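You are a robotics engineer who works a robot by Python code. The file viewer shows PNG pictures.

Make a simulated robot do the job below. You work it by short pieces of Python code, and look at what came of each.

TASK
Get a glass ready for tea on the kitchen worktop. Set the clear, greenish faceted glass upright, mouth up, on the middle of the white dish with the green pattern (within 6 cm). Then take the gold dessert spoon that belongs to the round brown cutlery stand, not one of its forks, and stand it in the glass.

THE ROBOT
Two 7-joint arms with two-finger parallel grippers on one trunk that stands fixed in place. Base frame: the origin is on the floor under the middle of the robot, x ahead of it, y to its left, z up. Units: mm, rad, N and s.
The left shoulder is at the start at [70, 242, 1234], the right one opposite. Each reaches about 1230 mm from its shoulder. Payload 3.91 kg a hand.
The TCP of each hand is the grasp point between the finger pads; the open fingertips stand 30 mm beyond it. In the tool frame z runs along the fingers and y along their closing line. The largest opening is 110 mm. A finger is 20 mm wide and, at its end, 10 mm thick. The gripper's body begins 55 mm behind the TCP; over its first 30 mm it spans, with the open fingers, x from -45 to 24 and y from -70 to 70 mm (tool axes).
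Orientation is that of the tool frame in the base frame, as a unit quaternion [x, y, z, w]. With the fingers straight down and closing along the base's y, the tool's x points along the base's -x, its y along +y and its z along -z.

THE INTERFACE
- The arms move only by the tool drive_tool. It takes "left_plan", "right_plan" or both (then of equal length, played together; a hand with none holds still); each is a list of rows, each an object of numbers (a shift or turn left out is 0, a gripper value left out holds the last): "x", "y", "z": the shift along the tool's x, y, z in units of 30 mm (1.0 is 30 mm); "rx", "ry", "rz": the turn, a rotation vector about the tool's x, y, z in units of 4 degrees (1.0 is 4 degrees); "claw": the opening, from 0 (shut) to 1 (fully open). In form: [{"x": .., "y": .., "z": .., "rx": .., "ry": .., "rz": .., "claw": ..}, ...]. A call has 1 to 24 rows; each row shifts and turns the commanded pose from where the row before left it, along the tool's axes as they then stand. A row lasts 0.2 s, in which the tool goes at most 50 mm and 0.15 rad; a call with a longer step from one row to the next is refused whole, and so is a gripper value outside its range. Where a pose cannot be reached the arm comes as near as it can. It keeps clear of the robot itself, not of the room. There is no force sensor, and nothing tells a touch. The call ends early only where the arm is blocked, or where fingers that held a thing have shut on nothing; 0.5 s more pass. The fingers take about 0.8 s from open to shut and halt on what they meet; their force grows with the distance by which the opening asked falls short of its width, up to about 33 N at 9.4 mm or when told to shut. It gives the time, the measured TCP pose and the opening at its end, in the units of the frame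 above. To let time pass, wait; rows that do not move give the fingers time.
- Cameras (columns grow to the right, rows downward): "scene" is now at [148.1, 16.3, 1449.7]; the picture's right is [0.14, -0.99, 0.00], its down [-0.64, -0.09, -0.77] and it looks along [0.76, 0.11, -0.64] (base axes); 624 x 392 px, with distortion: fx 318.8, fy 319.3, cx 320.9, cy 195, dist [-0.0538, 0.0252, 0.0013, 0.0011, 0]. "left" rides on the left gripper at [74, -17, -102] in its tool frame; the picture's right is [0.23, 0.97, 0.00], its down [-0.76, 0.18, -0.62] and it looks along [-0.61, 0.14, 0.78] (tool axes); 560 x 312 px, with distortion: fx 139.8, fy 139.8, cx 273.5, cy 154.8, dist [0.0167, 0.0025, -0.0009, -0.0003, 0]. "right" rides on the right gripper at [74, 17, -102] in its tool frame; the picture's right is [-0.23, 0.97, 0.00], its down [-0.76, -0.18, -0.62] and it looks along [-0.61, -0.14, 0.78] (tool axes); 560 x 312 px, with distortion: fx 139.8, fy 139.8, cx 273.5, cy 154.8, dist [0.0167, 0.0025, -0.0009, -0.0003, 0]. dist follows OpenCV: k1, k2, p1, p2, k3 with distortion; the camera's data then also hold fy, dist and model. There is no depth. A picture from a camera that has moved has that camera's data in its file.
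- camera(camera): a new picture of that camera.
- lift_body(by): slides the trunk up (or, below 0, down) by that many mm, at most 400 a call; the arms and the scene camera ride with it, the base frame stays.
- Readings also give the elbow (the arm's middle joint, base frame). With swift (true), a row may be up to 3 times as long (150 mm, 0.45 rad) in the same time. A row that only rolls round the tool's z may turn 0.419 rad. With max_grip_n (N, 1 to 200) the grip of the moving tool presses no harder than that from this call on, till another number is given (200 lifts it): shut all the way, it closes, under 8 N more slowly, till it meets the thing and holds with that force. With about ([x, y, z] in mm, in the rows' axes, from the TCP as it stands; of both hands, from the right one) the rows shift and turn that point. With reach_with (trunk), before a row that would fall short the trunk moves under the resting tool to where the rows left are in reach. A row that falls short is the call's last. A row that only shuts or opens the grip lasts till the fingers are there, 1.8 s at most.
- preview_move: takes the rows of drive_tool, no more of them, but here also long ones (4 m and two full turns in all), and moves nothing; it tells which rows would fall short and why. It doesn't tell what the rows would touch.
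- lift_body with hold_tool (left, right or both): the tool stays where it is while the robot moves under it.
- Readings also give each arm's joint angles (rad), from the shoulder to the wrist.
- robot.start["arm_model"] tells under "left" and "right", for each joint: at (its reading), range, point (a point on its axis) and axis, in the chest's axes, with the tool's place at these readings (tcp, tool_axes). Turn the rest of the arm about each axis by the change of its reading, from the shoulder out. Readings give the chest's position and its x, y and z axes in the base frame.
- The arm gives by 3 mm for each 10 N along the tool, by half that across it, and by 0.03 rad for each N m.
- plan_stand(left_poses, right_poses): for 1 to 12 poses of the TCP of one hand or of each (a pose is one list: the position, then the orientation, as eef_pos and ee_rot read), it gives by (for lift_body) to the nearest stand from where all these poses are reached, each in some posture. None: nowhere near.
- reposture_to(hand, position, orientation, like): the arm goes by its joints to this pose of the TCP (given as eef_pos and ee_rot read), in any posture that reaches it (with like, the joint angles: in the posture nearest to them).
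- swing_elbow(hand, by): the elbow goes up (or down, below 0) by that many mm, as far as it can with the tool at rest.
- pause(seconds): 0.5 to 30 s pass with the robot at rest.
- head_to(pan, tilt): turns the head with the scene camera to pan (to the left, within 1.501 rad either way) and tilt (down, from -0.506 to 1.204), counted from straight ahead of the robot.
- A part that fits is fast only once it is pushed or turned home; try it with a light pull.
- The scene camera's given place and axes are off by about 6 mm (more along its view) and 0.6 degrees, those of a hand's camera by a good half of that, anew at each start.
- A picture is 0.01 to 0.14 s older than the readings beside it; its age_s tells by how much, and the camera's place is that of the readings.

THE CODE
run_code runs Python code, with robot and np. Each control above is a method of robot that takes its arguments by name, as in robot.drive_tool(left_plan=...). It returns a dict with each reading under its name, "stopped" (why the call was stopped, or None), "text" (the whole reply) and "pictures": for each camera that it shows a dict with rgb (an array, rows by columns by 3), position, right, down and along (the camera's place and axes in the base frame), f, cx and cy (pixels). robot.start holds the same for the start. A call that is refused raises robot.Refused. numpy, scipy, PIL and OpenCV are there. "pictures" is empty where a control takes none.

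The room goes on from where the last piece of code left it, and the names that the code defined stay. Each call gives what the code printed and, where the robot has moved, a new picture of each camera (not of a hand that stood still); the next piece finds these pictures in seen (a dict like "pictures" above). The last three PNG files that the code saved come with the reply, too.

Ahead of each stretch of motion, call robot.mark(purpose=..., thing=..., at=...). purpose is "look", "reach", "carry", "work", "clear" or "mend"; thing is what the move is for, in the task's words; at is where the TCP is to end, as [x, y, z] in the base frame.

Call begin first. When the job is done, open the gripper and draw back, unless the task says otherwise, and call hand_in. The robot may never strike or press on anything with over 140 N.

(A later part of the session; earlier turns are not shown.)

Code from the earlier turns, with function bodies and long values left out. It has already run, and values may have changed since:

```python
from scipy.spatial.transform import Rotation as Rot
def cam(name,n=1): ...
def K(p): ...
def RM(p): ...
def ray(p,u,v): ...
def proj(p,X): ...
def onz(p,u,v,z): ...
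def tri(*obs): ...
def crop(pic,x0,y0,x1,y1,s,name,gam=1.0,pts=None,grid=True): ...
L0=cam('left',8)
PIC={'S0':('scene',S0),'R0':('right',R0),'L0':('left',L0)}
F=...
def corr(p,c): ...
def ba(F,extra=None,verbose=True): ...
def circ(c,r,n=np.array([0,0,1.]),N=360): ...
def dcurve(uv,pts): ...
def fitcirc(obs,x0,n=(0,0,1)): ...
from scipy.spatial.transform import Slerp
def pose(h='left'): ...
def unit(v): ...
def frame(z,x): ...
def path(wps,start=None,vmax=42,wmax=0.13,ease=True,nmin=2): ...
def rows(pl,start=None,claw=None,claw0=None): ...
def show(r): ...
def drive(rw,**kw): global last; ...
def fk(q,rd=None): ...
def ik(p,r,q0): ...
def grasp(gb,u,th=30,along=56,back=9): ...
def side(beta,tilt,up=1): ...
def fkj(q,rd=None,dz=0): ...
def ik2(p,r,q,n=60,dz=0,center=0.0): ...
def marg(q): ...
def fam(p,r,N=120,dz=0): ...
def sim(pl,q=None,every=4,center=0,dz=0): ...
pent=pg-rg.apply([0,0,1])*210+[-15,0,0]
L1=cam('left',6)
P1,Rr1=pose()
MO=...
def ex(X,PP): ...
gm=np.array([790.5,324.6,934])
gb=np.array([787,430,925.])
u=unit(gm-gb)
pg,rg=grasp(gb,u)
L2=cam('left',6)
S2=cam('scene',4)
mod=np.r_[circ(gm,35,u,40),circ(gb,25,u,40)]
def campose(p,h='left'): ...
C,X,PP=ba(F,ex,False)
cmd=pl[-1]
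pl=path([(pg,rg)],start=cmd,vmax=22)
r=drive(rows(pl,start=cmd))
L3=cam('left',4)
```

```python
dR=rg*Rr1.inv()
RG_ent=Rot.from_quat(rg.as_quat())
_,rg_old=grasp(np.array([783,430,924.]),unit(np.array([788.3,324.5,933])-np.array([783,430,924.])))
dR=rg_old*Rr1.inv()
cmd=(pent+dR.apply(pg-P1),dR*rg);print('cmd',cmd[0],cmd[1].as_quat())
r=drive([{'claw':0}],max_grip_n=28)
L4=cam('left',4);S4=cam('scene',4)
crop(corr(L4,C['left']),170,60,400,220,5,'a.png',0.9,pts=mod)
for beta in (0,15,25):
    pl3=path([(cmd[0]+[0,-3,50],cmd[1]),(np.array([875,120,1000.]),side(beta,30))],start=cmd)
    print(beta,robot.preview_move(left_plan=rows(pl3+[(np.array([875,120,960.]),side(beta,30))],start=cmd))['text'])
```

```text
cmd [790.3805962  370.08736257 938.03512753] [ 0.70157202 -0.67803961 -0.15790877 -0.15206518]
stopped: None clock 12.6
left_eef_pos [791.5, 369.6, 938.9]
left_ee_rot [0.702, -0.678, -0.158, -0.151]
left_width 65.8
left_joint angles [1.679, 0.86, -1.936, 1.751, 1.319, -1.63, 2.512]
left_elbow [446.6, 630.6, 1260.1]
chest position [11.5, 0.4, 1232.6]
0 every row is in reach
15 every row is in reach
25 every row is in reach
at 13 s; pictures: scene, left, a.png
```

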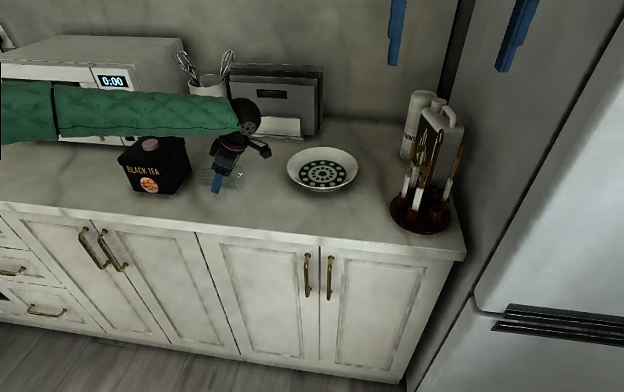

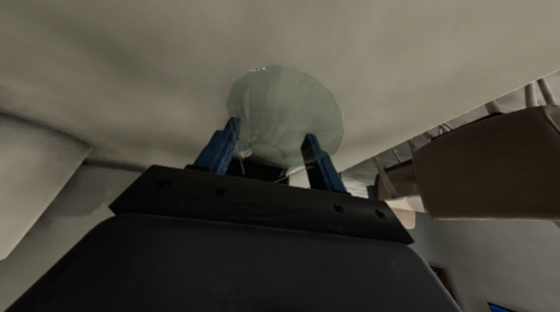

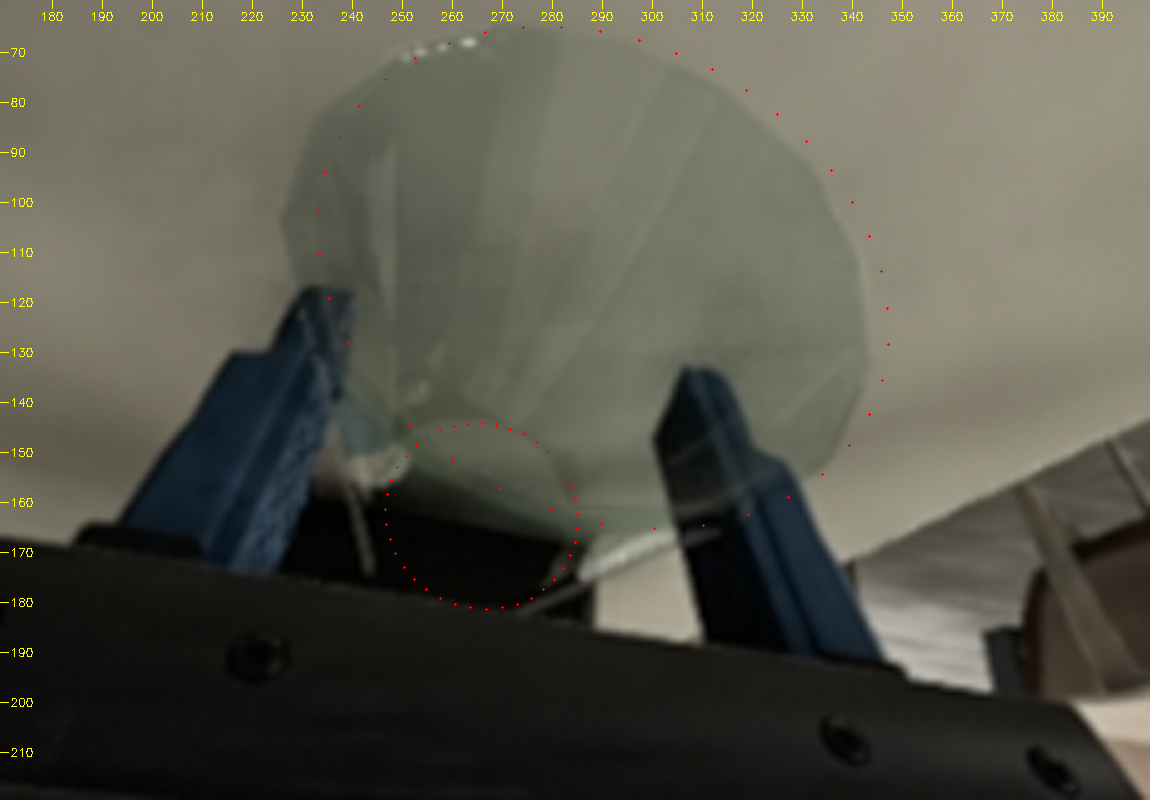

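```python
pT,rT=pose()
gm_t=rT.inv().apply(gm-pT);gb_t=rT.inv().apply(gb-pT);gm_t[1]=0;gb_t[1]=0;print(gm_t,gb_t)
dish=np.array([880,112.5,905.])
rp=side(20,29.5)
pp=dish-rp.apply(gb_t);print(pp)
robot.mark(purpose='carry',thing='the clear, greenish faceted glass',at=pp.round().tolist())
def go(wps,claw=None,vmax=42,wmax=0.13,ease=True,**kw):
    global cmd
    pl=path(wps,start=cmd,vmax=vmax,wmax=wmax,ease=ease);rw=rows(pl,start=cmd,claw=claw)
    t=robot.preview_move(left_plan=rw)['text'];print(len(rw),t)
    assert 'every row' in t
    r=drive(rw,**kw);cmd=pl[-1];print('cmd',cmd[0].round(1),'err',(pose()[0]-cmd[0]).round(1),np.degrees((cmd[1].inv()*pose()[1]).as_rotvec()).round(2));return r
r=go([(cmd[0]+[0,-4,40],cmd[1]),(np.array([850,170,1022.]),Slerp([0,1],Rot.concatenate([cmd[1],rp]))(0.88)),(pp+[0,0,30],rp)],wmax=0.12,vmax=36)
L5=cam('left',6);S5=cam('scene',6);R5=cam('right',6)
def gmod(gm_t,gb_t,rb=27):
    pT,rT=pose();a=pT+rT.apply(gm_t);b=pT+rT.apply(gb_t);return np.r_[circ(a,35,a-b,40),circ(b,rb,a-b,40)]
mod=gmod(gm_t,gb_t)
crop(corr(L5,C['left']),170,20,400,220,5,'a.png',0.8,pts=mod)
crop(corr(S5,C['scene']),260,95,370,205,9,'b.png',0.8,pts=mod)
crop(corr(R5,C['right']),290,110,390,190,9,'c.png',0.8,pts=mod)
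```

```text
[ 42.73733166   0.         -14.72739527] [-48.81082256   0.          38.38840023]
[876.79323152 121.31052398 966.38613015]
16 every row is in reach
stopped: None clock 16.2
left_eef_pos [879.3, 121.0, 995.2]
left_ee_rot [0.708, -0.495, 0.413, 0.289]
left_width 65.8
left_joint angles [1.285, 0.829, -1.426, 1.665, 2.005, -0.592, 2.388]
left_elbow [449.0, 617.7, 1129.2]
chest position [12.3, 1.5, 1233.2]
cmd [876.8 121.3 996.4] err [ 2.5 -0.3 -1.2] [ 0.05  0.03 -0.05]
at 16 s; pictures: scene, left, a.png, b.png, c.png
```

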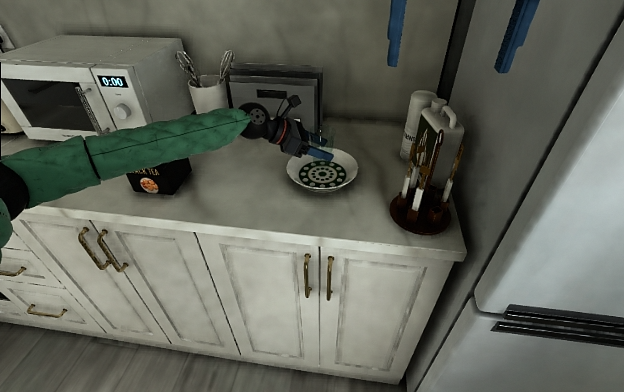

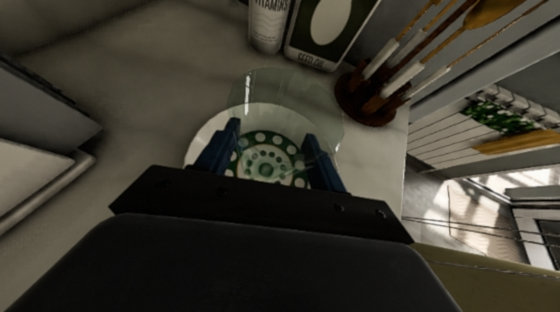

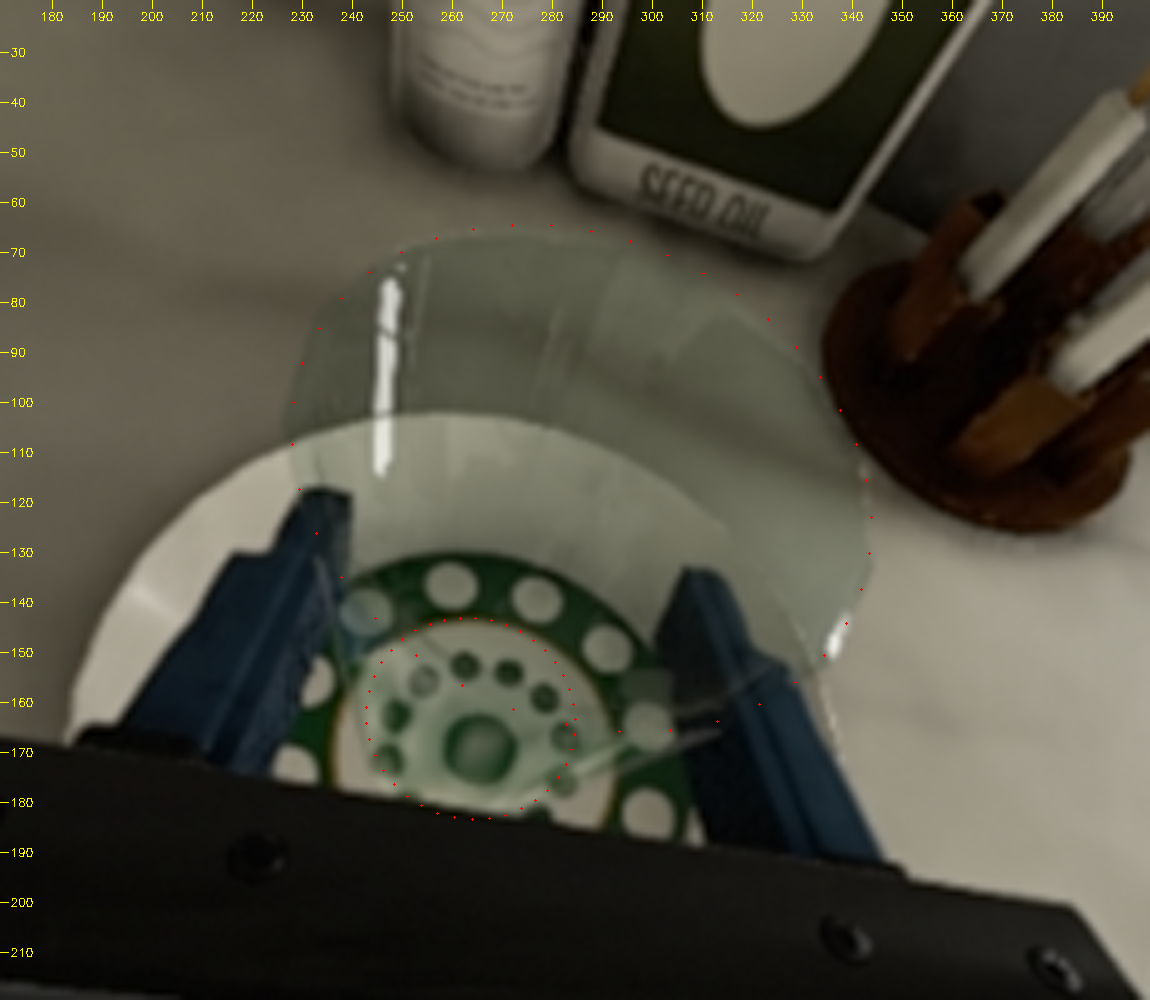

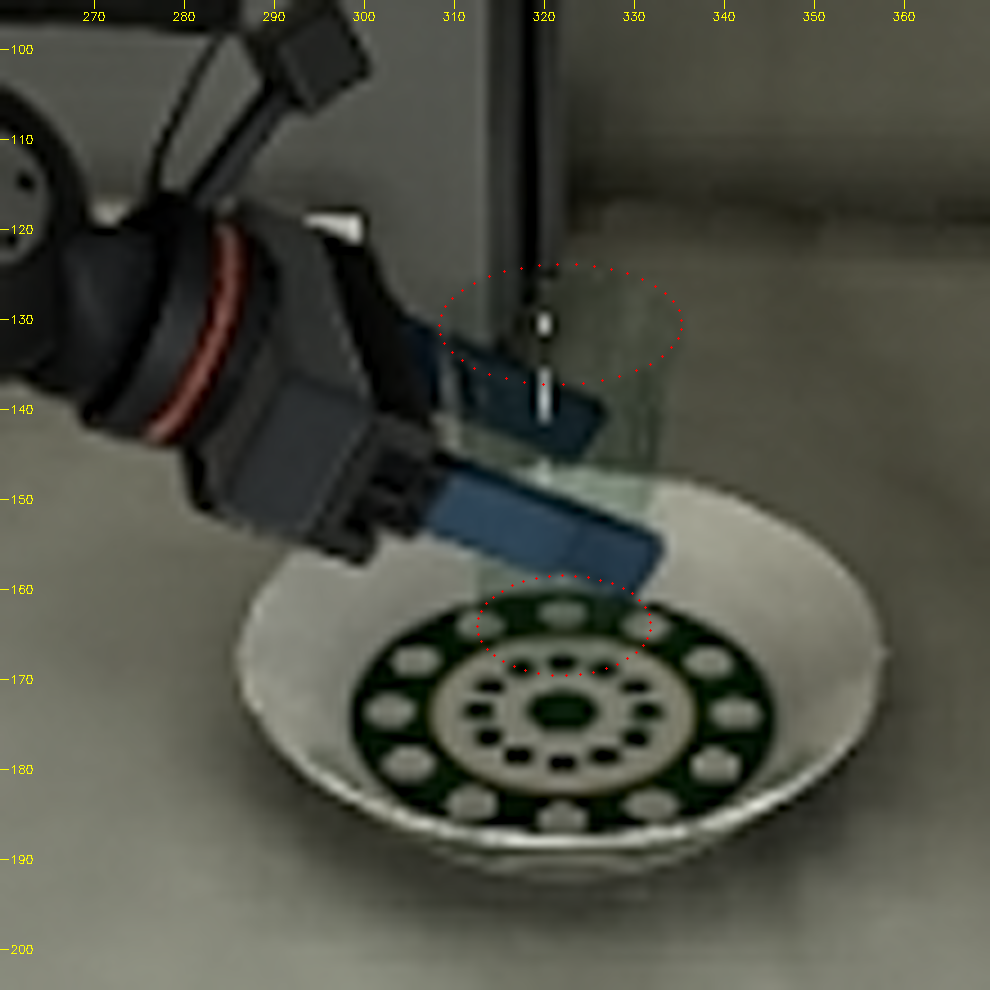

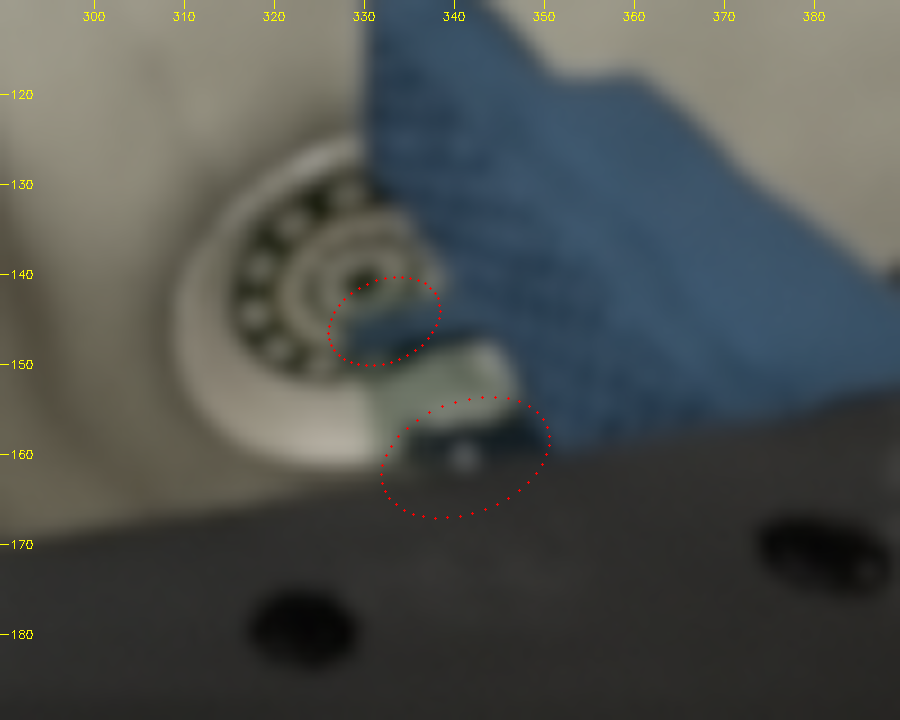

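```python
PIC.update({'L5':('left',L5),'S5':('scene',S5),'R5':('right',R5)})
F['dish']['L5']=(265.2,168.8);F['dish']['S5']=(322,173.5)
F['d_r']={'S5':(341.2,173.5),'L5':(276.6,139.4)}
F['d_rr']={'S5':(338.1,168.1),'L5':(259.7,136.7)}
F['d_rf']={'S5':(339,179.6),'L5':(290.4,149.3)}
F['d_ff']={'S5':(331.8,183.8),'L5':(298.5,164.3)}
F['d_f']={'S5':(322,185.4),'L5':(298.8,182.6)}
C,X,PP=ba(F,ex)
def diffimg(A,B,box,s,name,pts=None,g=6):
    x0,y0,x1,y1=box;a=A['rgbf'].astype(np.float32);b=B['rgbf'].astype(np.float32)
    ga=a[y0-15:y1+15,x0-15:x1+15].mean(2);gb_=b[y0-15:y1+15,x0-15:x1+15].mean(2)
    k=np.median((a[y0:y1,x0:x1]+1)/(b[y0:y1,x0:x1]+1),axis=(0,1))
    d=dict(A);d['rgbf']=128+g*(a-b*k);crop(d,*box,s,name,pts=pts)
def green(A,box,s,name,pts=None,g=900):
    a=A['rgbf'];v=(a[...,1]-a[...,0])/(a.mean(2)+15);x0,y0,x1,y1=box;v=v-np.median(v[y0:y1,x0:x1])
    d=dict(A);d['rgbf']=np.repeat((90+g*v)[...,None],3,2);crop(d,*box,s,name,pts=pts)
m0=np.r_[circ(gm,35,u,40),circ(gb,27,u,40)]
green(PP['S0'],(185,155,255,200),12,'a.png',m0)
green(PP['L0'],(205,110,245,145),18,'b.png',m0)
diffimg(PP['S5'],S4,(295,115,350,185),12,'c.png',mod,4)
```

```text
scene [-1.1  1.9  0.7] [-0.21  0.29  0.29]
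left [0.3 0.9 4. ] [0.07 0.25 0.02]
right [-0.2  1.5  1.8] [-0.33 -0.39  0.35]
dish [877.6 111.2 905.1] {'S0': (0.0, 0.2), 'R0': (0.4, 0.1), 'L0': (-0.3, -0.2), 'L5': (-0.2, 0.0), 'S5': (0.1, -0.0)}
knob [ 790.2  550.1 1024.7] {'S0': (-0.4, -0.3), 'R0': (-0.2, 0.3), 'L0': (0.1, -0.4), 'L1': (0.1, -0.0)}
stick [731.3 550.8 933.9] {'S0': (0.3, -0.1), 'R0': (0.1, 0.1), 'L0': (0.2, -0.2)}
boxFR [733.7 493.5 905.2] {'S0': (-0.1, 0.1), 'R0': (-0.4, -0.1), 'L0': (-0.1, -0.3), 'L1': (0.0, 0.3), 'L2': (-0.3, 0.2)}
boxRR [847.2 493.6 904.8] {'S0': (-0.0, 0.0), 'R0': (-0.1, 0.5), 'L1': (0.2, 0.2), 'L2': (0.0, -0.1)}
btn [926.5 727.5 947.4] {'S0': (0.5, 0.0), 'R0': (0.2, -0.0), 'L0': (0.3, -0.1)}
sp_top [ 759.7 -102.9 1006.4] {'S0': (0.5, -1.1), 'R0': (0.1, -0.8), 'L0': (0.3, -0.4)}
sp_bot [ 762.2 -104.1  940. ] {'S0': (-0.0, 0.0), 'L0': (-0.0, 0.1)}
corner [ 634.3 -236.1  908.3] {'S0': (-0.5, 0.2), 'R0': (-1.6, 0.4)}
rearfork_top [ 804.2 -125.7 1004.9] {'S0': (-0.1, 0.2), 'R0': (-0.1, -0.4), 'L0': (-0.2, 0.7)}
frontfork_top [ 723.9 -128.6 1003.3] {'S0': (0.1, 0.0), 'R0': (0.1, -0.0)}
rightfork_top [ 765.9 -202.  1000.4] {'S0': (-0.2, -0.0), 'R0': (-0.3, 0.0)}
ringtop [ 762.  -150.4 1130.3] {'S0': (0.3, 0.1), 'R0': (0.7, -0.0)}
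mouth [792.4 324.7 932.1] {'S0': (0.0, 0.2), 'R0': (0.0, 0.4), 'L1': (0.1, 0.1)}
d_r [884.3  57.4 905.1] {'S5': (-0.1, 0.1), 'L5': (0.0, -0.1)}
d_rr [910.   68.3 905.1] {'S5': (0.1, -0.0), 'L5': (-0.0, 0.0)}
d_rf [856.7  60.8 904.3] {'S5': (0.0, -0.0), 'L5': (-0.0, 0.0)}
d_ff [834.6  78.2 905. ] {'S5': (0.2, -0.1), 'L5': (-0.0, 0.1)}
d_f [823.2 104.5 905.3] {'S5': (-0.1, 0.0), 'L5': (0.0, -0.1)}
at 16 s; pictures: a.png, b.png, c.png
```

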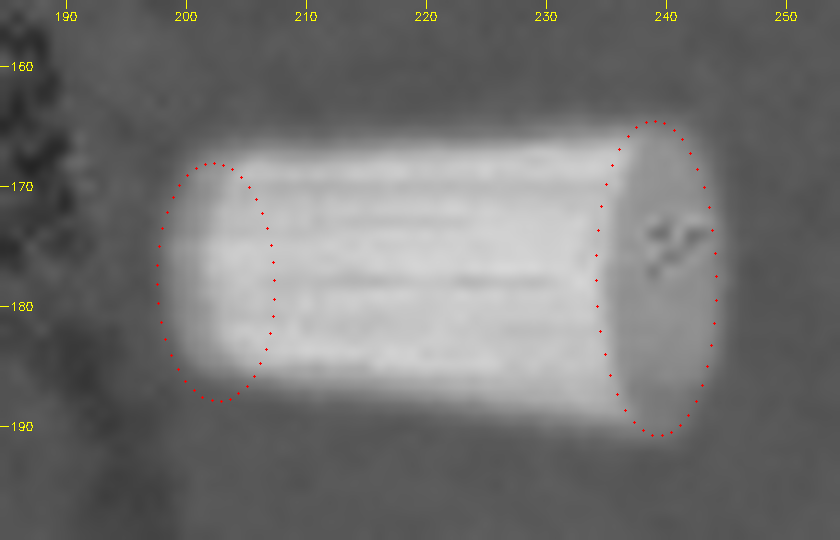

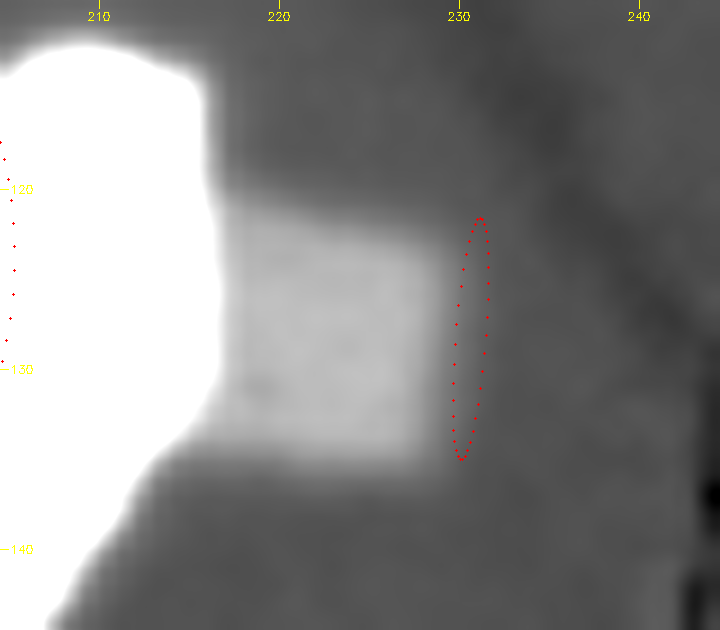

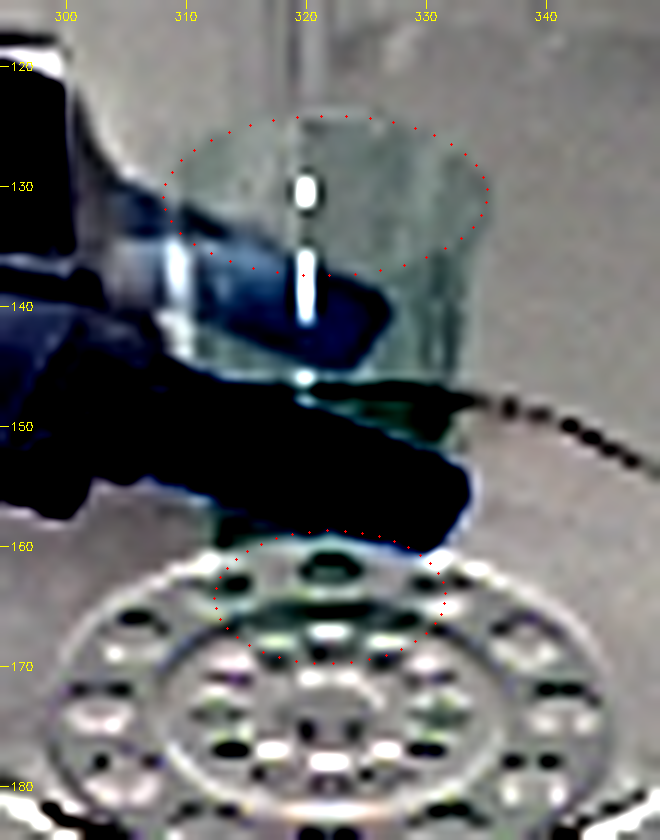

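```python
r=go([(cmd[0]+[-4.5,-1,-32],side(20,29))],vmax=11)
L6=cam('left',6);S6=cam('scene',6)
mod=gmod(gm_t,gb_t);print('base',pose()[0]+pose()[1].apply(gb_t))
crop(corr(L6,C['left']),170,40,400,220,5,'a.png',0.8,pts=np.r_[mod,[X[k] for k in ['dish','d_r','d_rr','d_rf','d_ff','d_f']]])
crop(corr(S6,C['scene']),260,95,370,205,9,'b.png',0.8,pts=mod)
crop(corr(L6,C['left']),320,0,560,130,5,'c.png',0.6)
```

```text
4 every row is in reach
stopped: None clock 17.2
left_eef_pos [872.3, 122.0, 966.0]
left_ee_rot [0.706, -0.493, 0.415, 0.292]
left_width 65.8
left_joint angles [1.236, 0.831, -1.415, 1.665, 2.009, -0.569, 2.349]
left_elbow [442.7, 617.5, 1110.8]
chest position [12.0, 1.6, 1233.2]
cmd [872.3 120.3 964.4] err [0.  1.7 1.6] [-0.05  0.02 -0.18]
base [875.52465057 112.60272153 904.70188863]
at 17 s; pictures: scene, left, a.png, b.png, c.png
```

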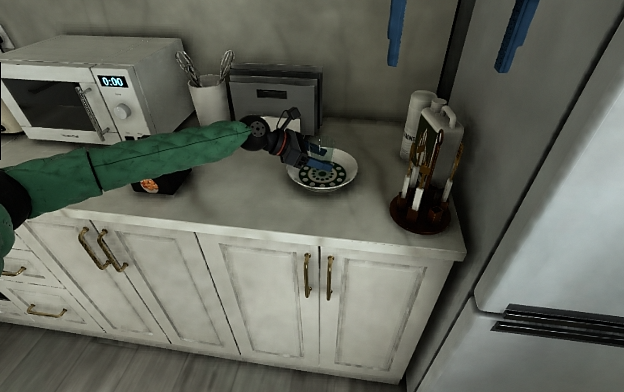

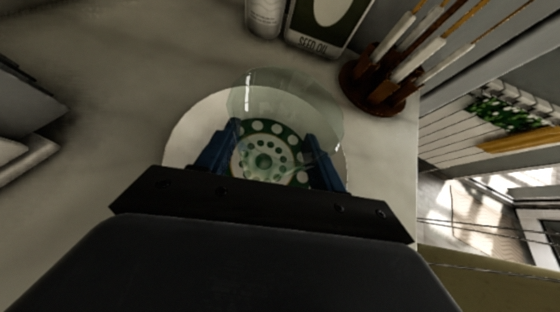

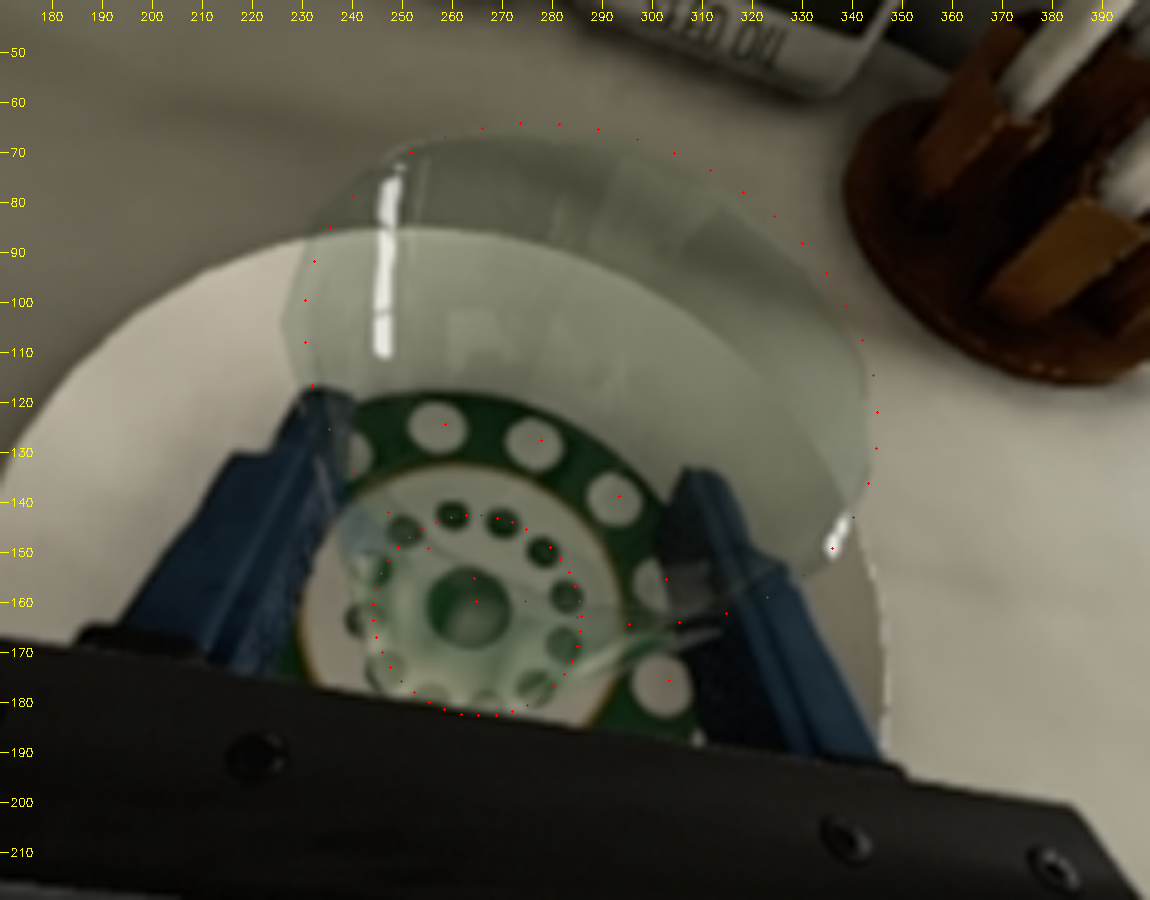

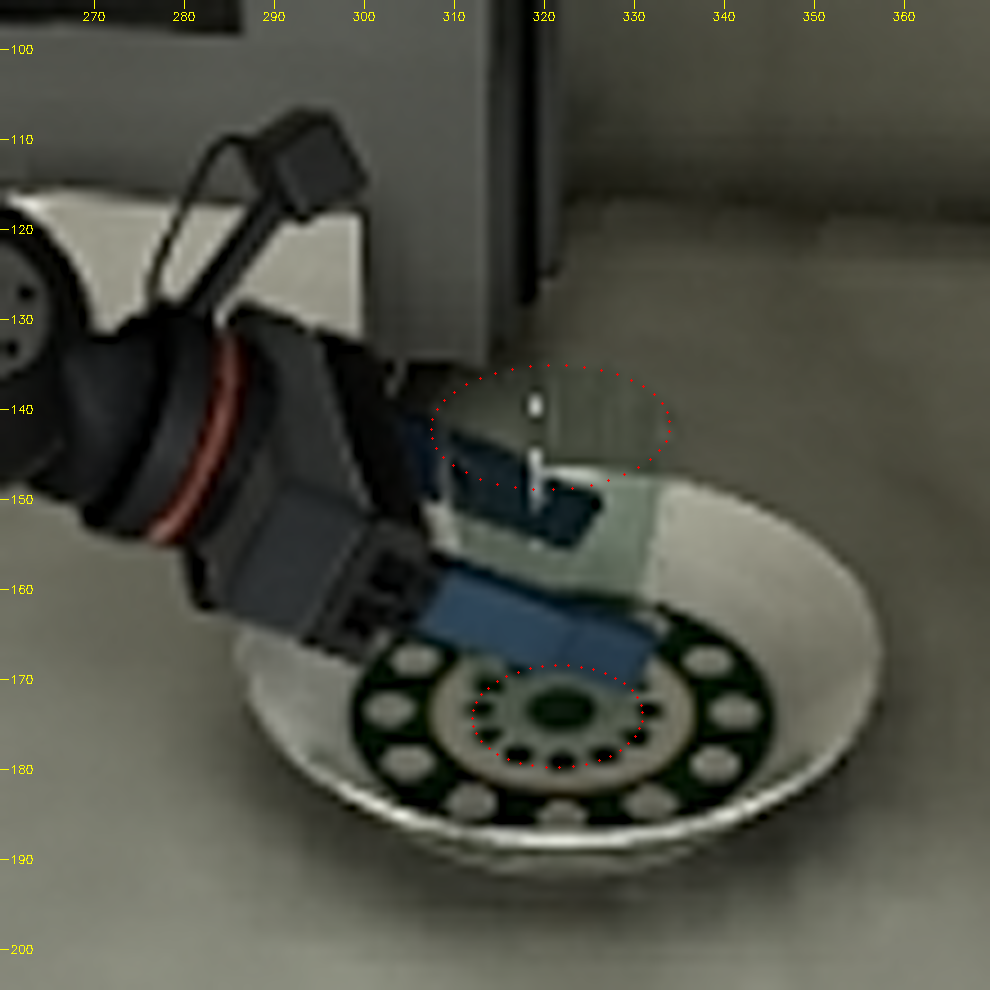

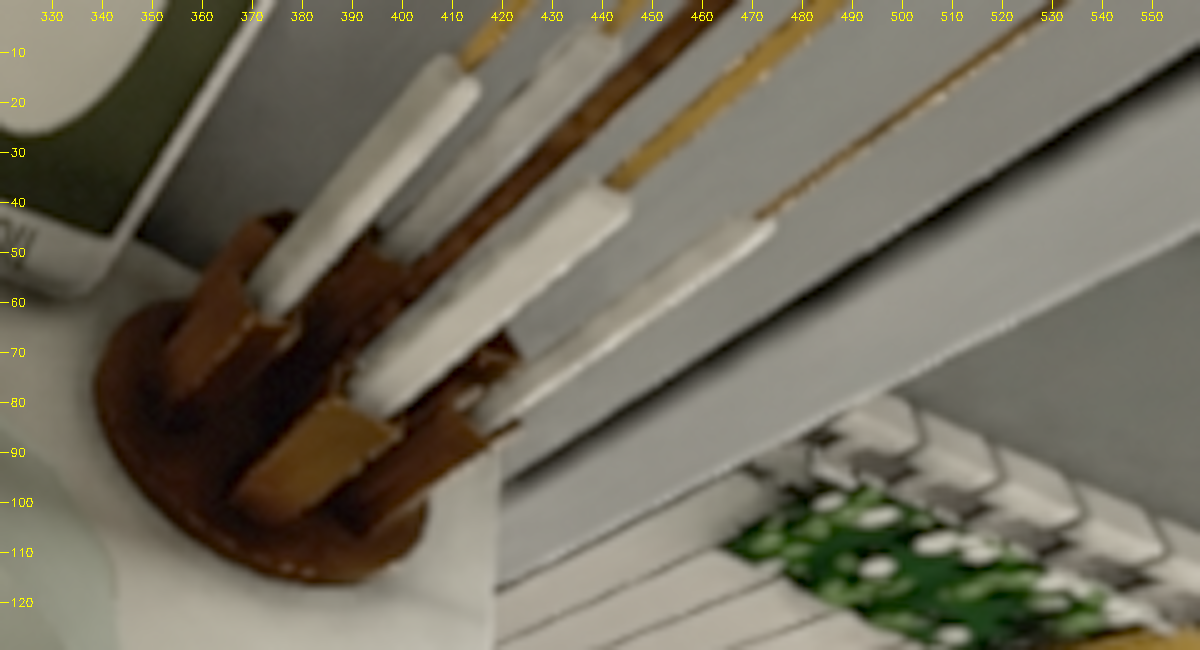

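```python
crop(PP['L5'],320,0,560,130,5,'a.png',0.6)
PIC.update({'L6':('left',L6),'S6':('scene',S6)})
for k,uv in {'dish':(263.2,161),'d_rr':(257,125),'d_r':(276.2,128.2),'d_rf':(292.3,139.3),'d_f':(302,176.5)}.items(): F[k]['L6']=uv
F['sp_top']['L6']=(441.5,38.5);F['frontfork_top']['L6']=(470,43.8);F['rearfork_top']['L6']=(412,14.3);F['rightfork_top']['L6']=(440.5,6.5)
C,X,PP=ba(F,ex)
a=L5['rgbf'][55:175,215:355].mean(2);b=L6['rgbf'][55:175,215:355].mean(2)
d=dict(L6);d['rgbf']=np.stack([L5['rgbf'].mean(2),L6['rgbf'].mean(2),L6['rgbf'].mean(2)],2);crop(d,215,55,355,175,7,'b.png',0.8)
```

```text
scene [-1.8  2.1  0.4] [-0.23  0.37  0.29]
left [ 0.8 -0.7  3.4] [-0.06  0.17  0.02]
right [-0.1  0.7  1.8] [-0.26 -0.48  0.47]
dish [878.6 110.7 903.6] {'S0': (0.0, 0.3), 'R0': (0.4, 0.3), 'L0': (0.1, -0.1), 'L5': (-0.8, 0.5), 'S5': (0.1, 0.0), 'L6': (0.7, -0.5)}
knob [ 790.5  549.7 1023.9] {'S0': (-0.4, -0.3), 'R0': (-0.2, 0.3), 'L0': (0.0, -0.4), 'L1': (0.2, -0.1)}
stick [731.4 550.4 933.2] {'S0': (0.2, -0.1), 'R0': (0.1, 0.0), 'L0': (0.2, -0.2)}
boxFR [733.8 493.1 904.5] {'S0': (-0.1, 0.1), 'R0': (-0.4, -0.1), 'L0': (-0.1, -0.3), 'L1': (0.1, 0.3), 'L2': (-0.3, 0.2)}
boxRR [847.5 493.1 904. ] {'S0': (-0.0, 0.0), 'R0': (-0.1, 0.5), 'L1': (0.2, 0.2), 'L2': (0.0, -0.0)}
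btn [927.8 727.7 945.9] {'S0': (0.5, 0.0), 'R0': (0.2, -0.0), 'L0': (0.3, -0.1)}
sp_top [ 758.5 -103.8 1005.8] {'S0': (0.6, -0.8), 'R0': (-0.0, -0.7), 'L0': (0.6, -0.6), 'L6': (0.1, -0.1)}
sp_bot [ 761.1 -104.6  940.3] {'S0': (-0.0, 0.0), 'L0': (-0.0, 0.1)}
corner [ 632.5 -236.1  909.1] {'S0': (-0.6, 0.3), 'R0': (-1.6, 0.6)}
rearfork_top [ 801.6 -125.1 1006.4] {'S0': (-0.4, 0.1), 'R0': (0.1, -0.4), 'L0': (-0.6, 0.4), 'L6': (-0.2, 0.0)}
frontfork_top [ 718.3 -127.5 1006.1] {'S0': (-0.2, 0.4), 'R0': (0.2, -0.5), 'L6': (-0.1, -0.4)}
rightfork_top [ 758.8 -200.2 1006.3] {'S0': (-0.1, -0.4), 'R0': (-0.4, -0.2), 'L6': (0.0, 0.1)}
ringtop [ 758.5 -150.  1131.8] {'S0': (0.4, 0.1), 'R0': (0.7, -0.0)}
mouth [792.5 324.2 931.2] {'S0': (0.1, 0.2), 'R0': (-0.1, 0.5), 'L1': (0.1, 0.1)}
d_r [885.7  56.5 903.7] {'S5': (0.0, 0.0), 'L5': (-0.8, 0.2), 'L6': (0.6, -0.2)}
d_rr [911.7  67.4 903.4] {'S5': (0.2, -0.1), 'L5': (-0.8, 0.3), 'L6': (0.6, -0.2)}
d_rf [857.5  59.9 903.2] {'S5': (0.2, -0.0), 'L5': (-0.5, 0.2), 'L6': (0.4, -0.1)}
d_ff [834.7  77.  904.8] {'S5': (0.4, -0.2), 'L5': (-0.0, 0.2)}
d_f [823.8 104.  904. ] {'S5': (-0.1, 0.1), 'L5': (-0.7, 0.3), 'L6': (0.6, -0.3)}
at 17 s; pictures: a.png, b.png
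```

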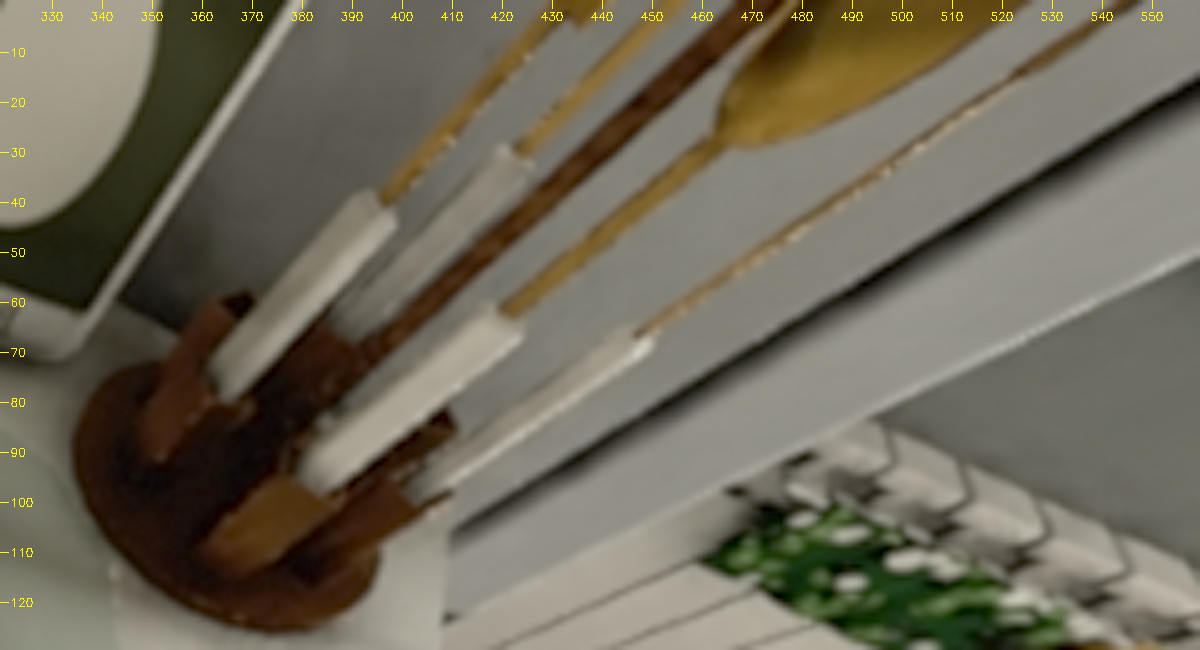

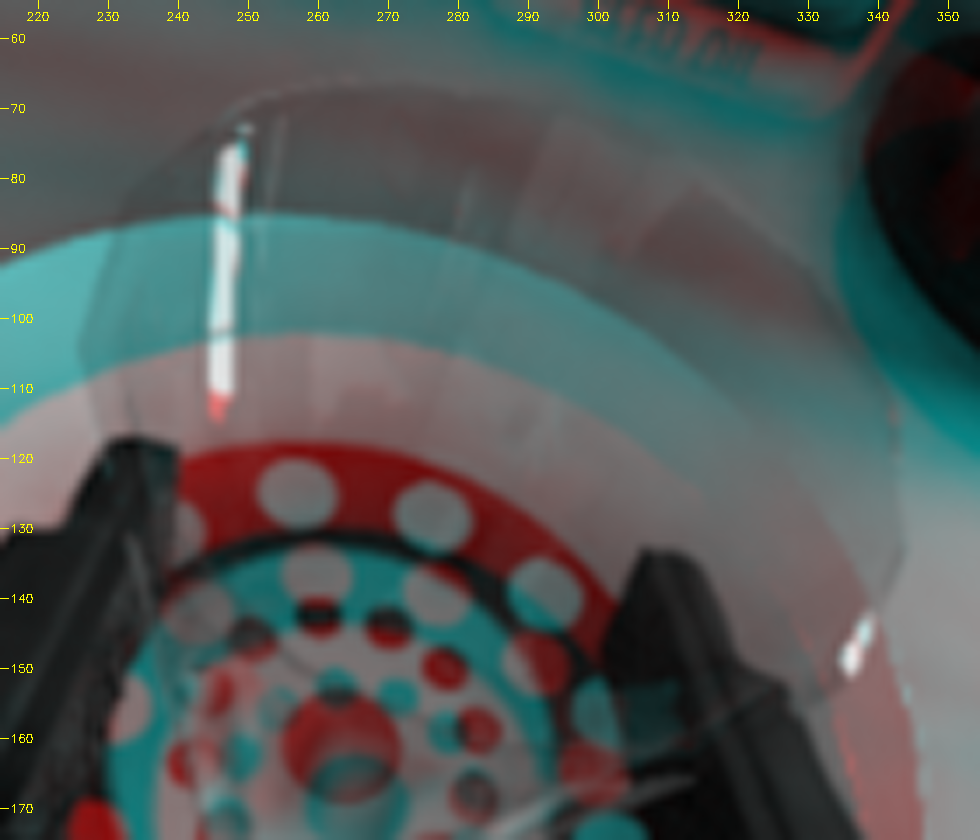

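```python
def boxpts(x0,x1,y0,y1,z0,z1,s=6):
    g=np.stack(np.meshgrid(*[np.linspace(a,b,max(2,int(abs(b-a)/s)+1)) for a,b in ((x0,x1),(y0,y1),(z0,z1))]),-1).reshape(-1,3);return g
def handpts(w):
    h=w/2;d={}
    d['finger']=np.concatenate([boxpts(-10,10,s*h,s*(h+10),0,30,4) for s in (1,-1)]+[boxpts(-10,10,s*h,s*(h+17),-55,2,5) for s in (1,-1)])
    d['body']=np.r_[boxpts(-24,24,-70,70,-110,-55),boxpts(-47,-24,-40,40,-130,-60),np.concatenate([circ([0,0,z],40,N=24) for z in range(-190,-100,10)]),np.concatenate([circ([0,0,z],52,N=24) for z in range(-230,-165,10)])]
    d['cam']=boxpts(60,100,-38,5,-130,-90)
    return d
def dcyl(P,c,r,z0,z1):
    dr=np.linalg.norm(P[:,:2]-np.array(c)[:2],axis=1)-r;dz=np.maximum(z0-P[:,2],P[:,2]-z1)
    return np.where((dr>0)|(dz>0),np.hypot(np.maximum(dr,0),np.maximum(dz,0)),np.maximum(dr,dz)).min()
OBS={'glass':((876,112),36,905,1010),'dish':((878,111),102,900,931),'ffork':((718.5,-127.5),11,900,1095),'rfork':((801.6,-125),11,900,1095),'pole':((759.5,-151),9,900,1133),'sbase':((760,-151),75,900,910),'oil':((900,-190),70,900,1120),'spoon':((759,-104),9,900,1095)}
def clear(pl,ws,skip=(),extra=None):
    best={}
    for i,(p,r) in enumerate(pl):
        H=handpts(ws[i] if hasattr(ws,'__len__') else ws)
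        if extra is not None: H['held']=extra
        for n,Pt in H.items():
            W=p+r.apply(Pt)
            for o,a in OBS.items():
                if o in skip: continue
                d=dcyl(W,*a)
                if d<best.get(o,(1e9,))[0]: best[o]=(round(float(d),1),n,i)
            d=W[:,2].min()-900
            if d<best.get('top',(1e9,))[0]: best['top']=(round(float(d),1),n,i)
    print(best)
F['sp_top']['L5']=(420.3,62.8);F['frontfork_top']['L5']=(446.5,66.5);F['rearfork_top']['L5']=(395.8,40.5);F['rightfork_top']['L5']=(423,30.5)
F['sp_neck']={'L5':(463.5,27.5),'S0':(410,159.5)}
C,X,PP=ba(F,ex,False)
print(X['sp_top'],X['sp_neck'])
def online(p,uv,xy):
    o,d=ray(p,*uv);t=np.dot(np.array(xy)-o[:2],d[:2])/np.dot(d[:2],d[:2]);return (o+d*t).round(1)
print('tip',online(PP['S0'],(413.3,142.5),(759,-104)),'socket',online(PP['L6'],(393,80),(760,-104)),online(PP['L6'],(371,101),(760,-94)))
rs=side(10,8);sp=np.array([760,-104,961.]);ps_=sp-rs.apply([0,0,16]);print(ps_)
c0=(cmd[0]+[0,0,-3],cmd[1])
ppre=ps_-rs.apply([0,0,65])+[0,0,8]
mid=lambda a,b,t:Slerp([0,1],Rot.concatenate([a,b]))(t)
W=[(c0[0]-c0[1].apply([0,0,55])+[0,0,32],c0[1]),(np.array([815,135,1050.]),mid(c0[1],rs,.15)),(np.array([760,55,1030.]),mid(c0[1],rs,.55)),(ppre,rs)]
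pl=path(W,start=c0,vmax=10,wmax=.04);clear(pl,95)
pl=path(W,start=c0,vmax=36);q=sim(pl);pl2=path([(ps_,rs)],start=pl[-1],vmax=10);q=sim(pl2,q);clear(pl2,36)
```

```text
[ 757.0764011  -105.8122129  1006.17994316] [ 758.99555982 -102.04415801 1048.59608291]
tip [ 759.4 -101.7 1094.3] socket [ 758.3 -103.3  948. ] [759.2 -93.7 908.8]
[757.24866807 -88.39642125 963.22676962]
{'glass': (5.7, 'finger', 3), 'dish': (10.1, 'finger', 0), 'ffork': (54.1, 'finger', 34), 'rfork': (66.7, 'finger', 34), 'pole': (93.9, 'finger', 34), 'sbase': (64.1, 'finger', 34), 'oil': (101.1, 'finger', 34), 'spoon': (58.5, 'finger', 34), 'top': (41.1, 'finger', 0)}
0 [872. 133. 972.] [ 1.23  0.84 -1.4   1.65  2.04 -0.59  2.31] err 0.0 elbow [ 441.  620. 1108.] wrist [ 815.  290. 1064.]
4 [ 807.  127. 1050.] [ 1.27  0.94 -1.37  1.84  2.05 -0.56  2.4 ] err 0.0 elbow [ 410.  655. 1136.] wrist [ 754.  291. 1129.]
8 [ 750.   16. 1010.] [ 1.07  0.81 -1.28  1.91  2.12 -0.4   2.22] err 0.0 elbow [ 428.  609. 1052.] wrist [ 711.  197. 1052.]
10 [746. -25. 980.] [ 0.95  0.72 -1.2   1.86  2.18 -0.41  2.06] err 0.0 elbow [430. 573. 994.] wrist [ 713.  160. 1007.]
0 [747. -30. 979.] [ 0.95  0.71 -1.21  1.85  2.18 -0.41  2.06] err 0.0 elbow [432. 569. 993.] wrist [ 714.  156. 1005.]
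4 [753. -66. 969.] [ 0.97  0.65 -1.24  1.82  2.15 -0.37  2.08] err 0.1 elbow [452. 542. 989.] wrist [721. 120. 996.]
7 [757. -88. 963.] [ 0.98  0.62 -1.27  1.79  2.13 -0.35  2.09] err 0.0 elbow [464. 524. 986.] wrist [725.  97. 990.]
{'glass': (45.9, 'body', 0), 'dish': (16.2, 'body', 4), 'ffork': (6.0, 'finger', 7), 'rfork': (4.7, 'finger', 7), 'pole': (23.3, 'finger', 7), 'sbase': (39.1, 'finger', 7), 'oil': (63.4, 'finger', 7), 'spoon': (8.0, 'finger', 5), 'top': (25.0, 'body', 7)}
at 17 s; pictures: none, as the robot has not moved
```

```python
r=drive(rows([c0],start=cmd));cmd=c0;print('err',(pose()[0]-cmd[0]).round(1))
L7=cam('left',4)
robot.mark(purpose='clear',thing='the clear, greenish faceted glass',at=W[0][0].round().tolist())
r=drive([{'claw':0.92}])
L8=cam('left',4);S8=cam('scene',4)
d=dict(L6);d['rgbf']=np.stack([L7['rgbf'].mean(2),L8['rgbf'].mean(2),L8['rgbf'].mean(2)],2);crop(d,215,55,355,175,7,'a.png',0.8)
crop(corr(S8,C['scene']),260,95,370,205,9,'b.png',0.8)
```

```text
stopped: None clock 17.5
left_eef_pos [872.5, 122.1, 965.8]
left_ee_rot [0.707, -0.492, 0.414, 0.294]
left_width 65.8
left_joint angles [1.232, 0.829, -1.412, 1.66, 2.014, -0.572, 2.346]
left_elbow [441.5, 616.4, 1111.5]
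chest position [9.8, 1.2, 1233.9]
err [0.2 1.8 4.4]
stopped: None clock 18.5
left_eef_pos [872.1, 118.7, 961.5]
left_ee_rot [0.705, -0.493, 0.418, 0.292]
left_width 101.1
left_joint angles [1.225, 0.827, -1.412, 1.662, 2.009, -0.564, 2.339]
left_elbow [442.7, 615.7, 1107.1]
chest position [10.2, 1.2, 1233.6]
at 19 s; pictures: scene, left, a.png, b.png
```

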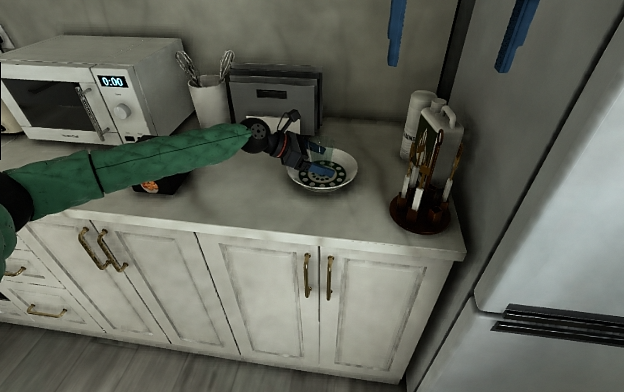

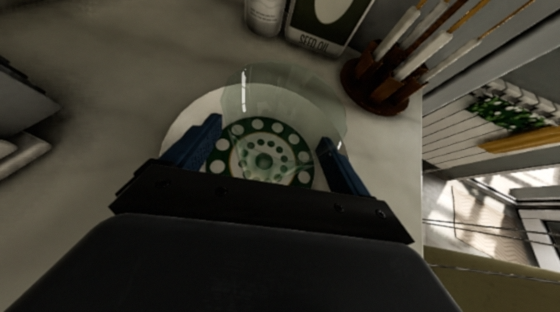

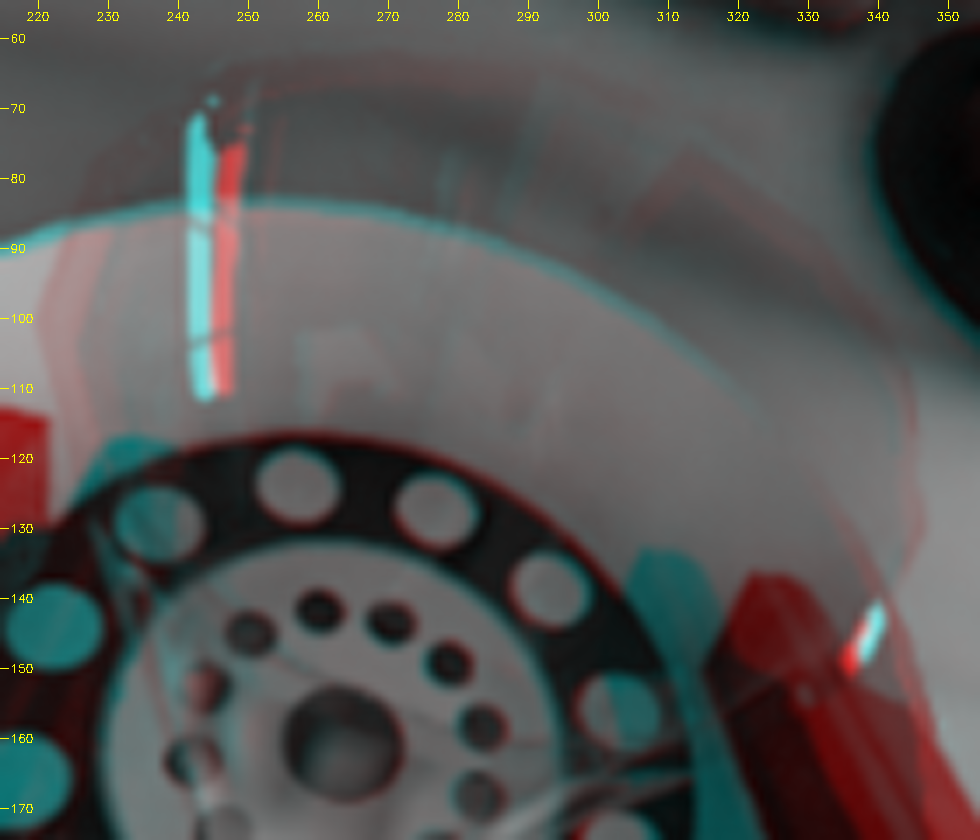

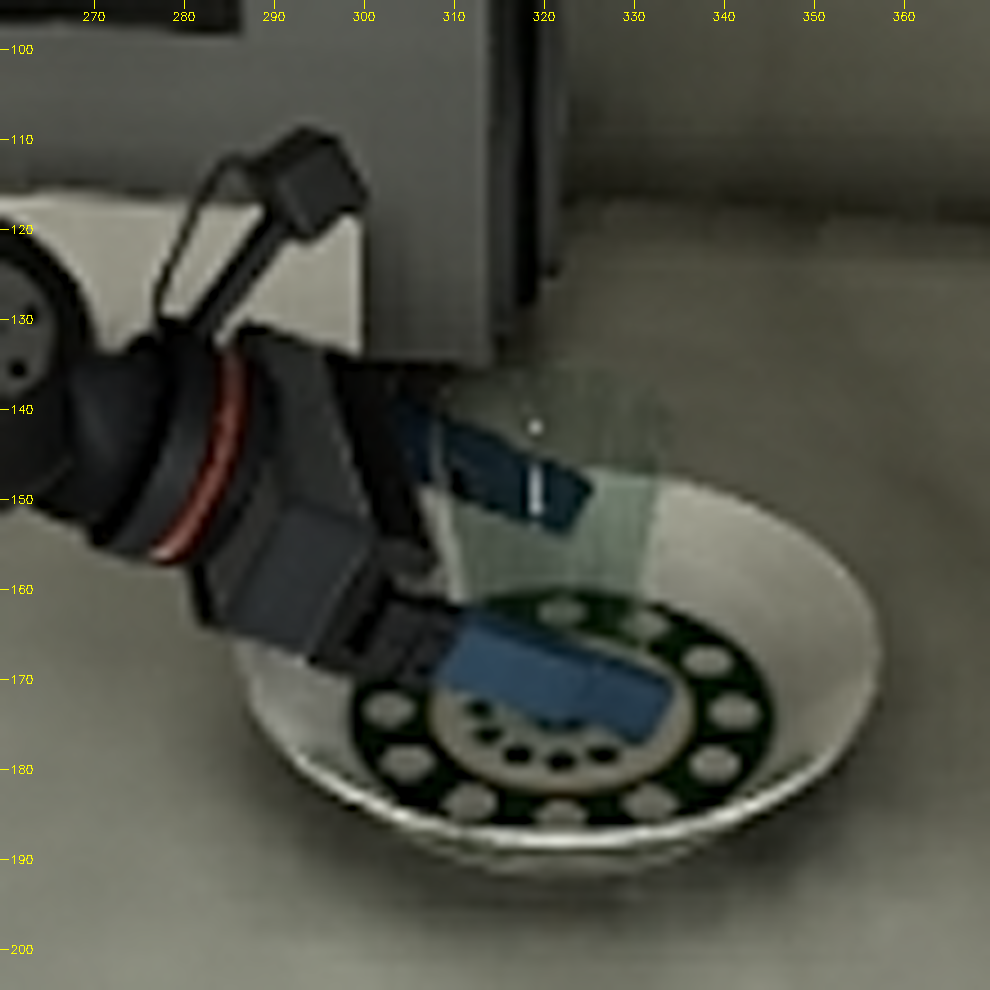

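```python
pl=path(W,start=cmd,vmax=32);rw=rows(pl,start=cmd)
k=next(i for i,(p,_) in enumerate(pl) if p[0]<800);print(len(pl),k)
ws=[101 if i<k else max(36,101-25*(i-k+1)) for i in range(len(pl))];clear(pl,ws);clear(pl,101)
for i in range(k,len(rw)): rw[i]['claw']=0.33
t=robot.preview_move(left_plan=rows(pl+[(ps_,rs),(ps_+[0,0,55],rs)],start=cmd))['text'];print(t);assert 'every row' in t
robot.mark(purpose='reach',thing='the gold dessert spoon',at=ps_.round().tolist())
r=drive(rw);cmd=pl[-1];print('err',(pose()[0]-cmd[0]).round(1))
L9=cam('left',6);S9=cam('scene',6);R9=cam('right',6)
crop(corr(L9,C['left']),170,0,400,200,5,'a.png',0.6,pts=[X[k] for k in ['sp_top','sp_bot','sp_neck','frontfork_top','rearfork_top']])
crop(corr(S9,C['scene']),220,115,470,265,5,'b.png',0.7)
```

```text
12 5
{'glass': (9.2, 'finger', 3), 'dish': (16.6, 'finger', 0), 'ffork': (56.2, 'finger', 11), 'rfork': (66.6, 'finger', 11), 'pole': (86.8, 'finger', 11), 'sbase': (61.0, 'finger', 11), 'oil': (114.4, 'finger', 11), 'spoon': (42.8, 'finger', 11), 'top': (42.1, 'body', 11)}
{'glass': (9.2, 'finger', 3), 'dish': (16.6, 'finger', 0), 'ffork': (54.3, 'finger', 11), 'rfork': (67.1, 'finger', 11), 'pole': (95.1, 'finger', 11), 'sbase': (64.6, 'finger', 11), 'oil': (100.0, 'finger', 11), 'spoon': (60.6, 'finger', 11), 'top': (42.1, 'body', 11)}
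every row is in reach
stopped: None clock 21.4
left_eef_pos [748.2, -24.4, 978.8]
left_ee_rot [0.579, -0.485, 0.502, 0.422]
left_width 36.1
left_joint angles [0.946, 0.723, -1.194, 1.868, 2.161, -0.412, 2.077]
left_elbow [422.6, 574.9, 995.3]
chest position [10.7, -1.2, 1233.8]
err [ 2.1  0.6 -1.5]
at 21 s; pictures: scene, left, a.png, b.png
```

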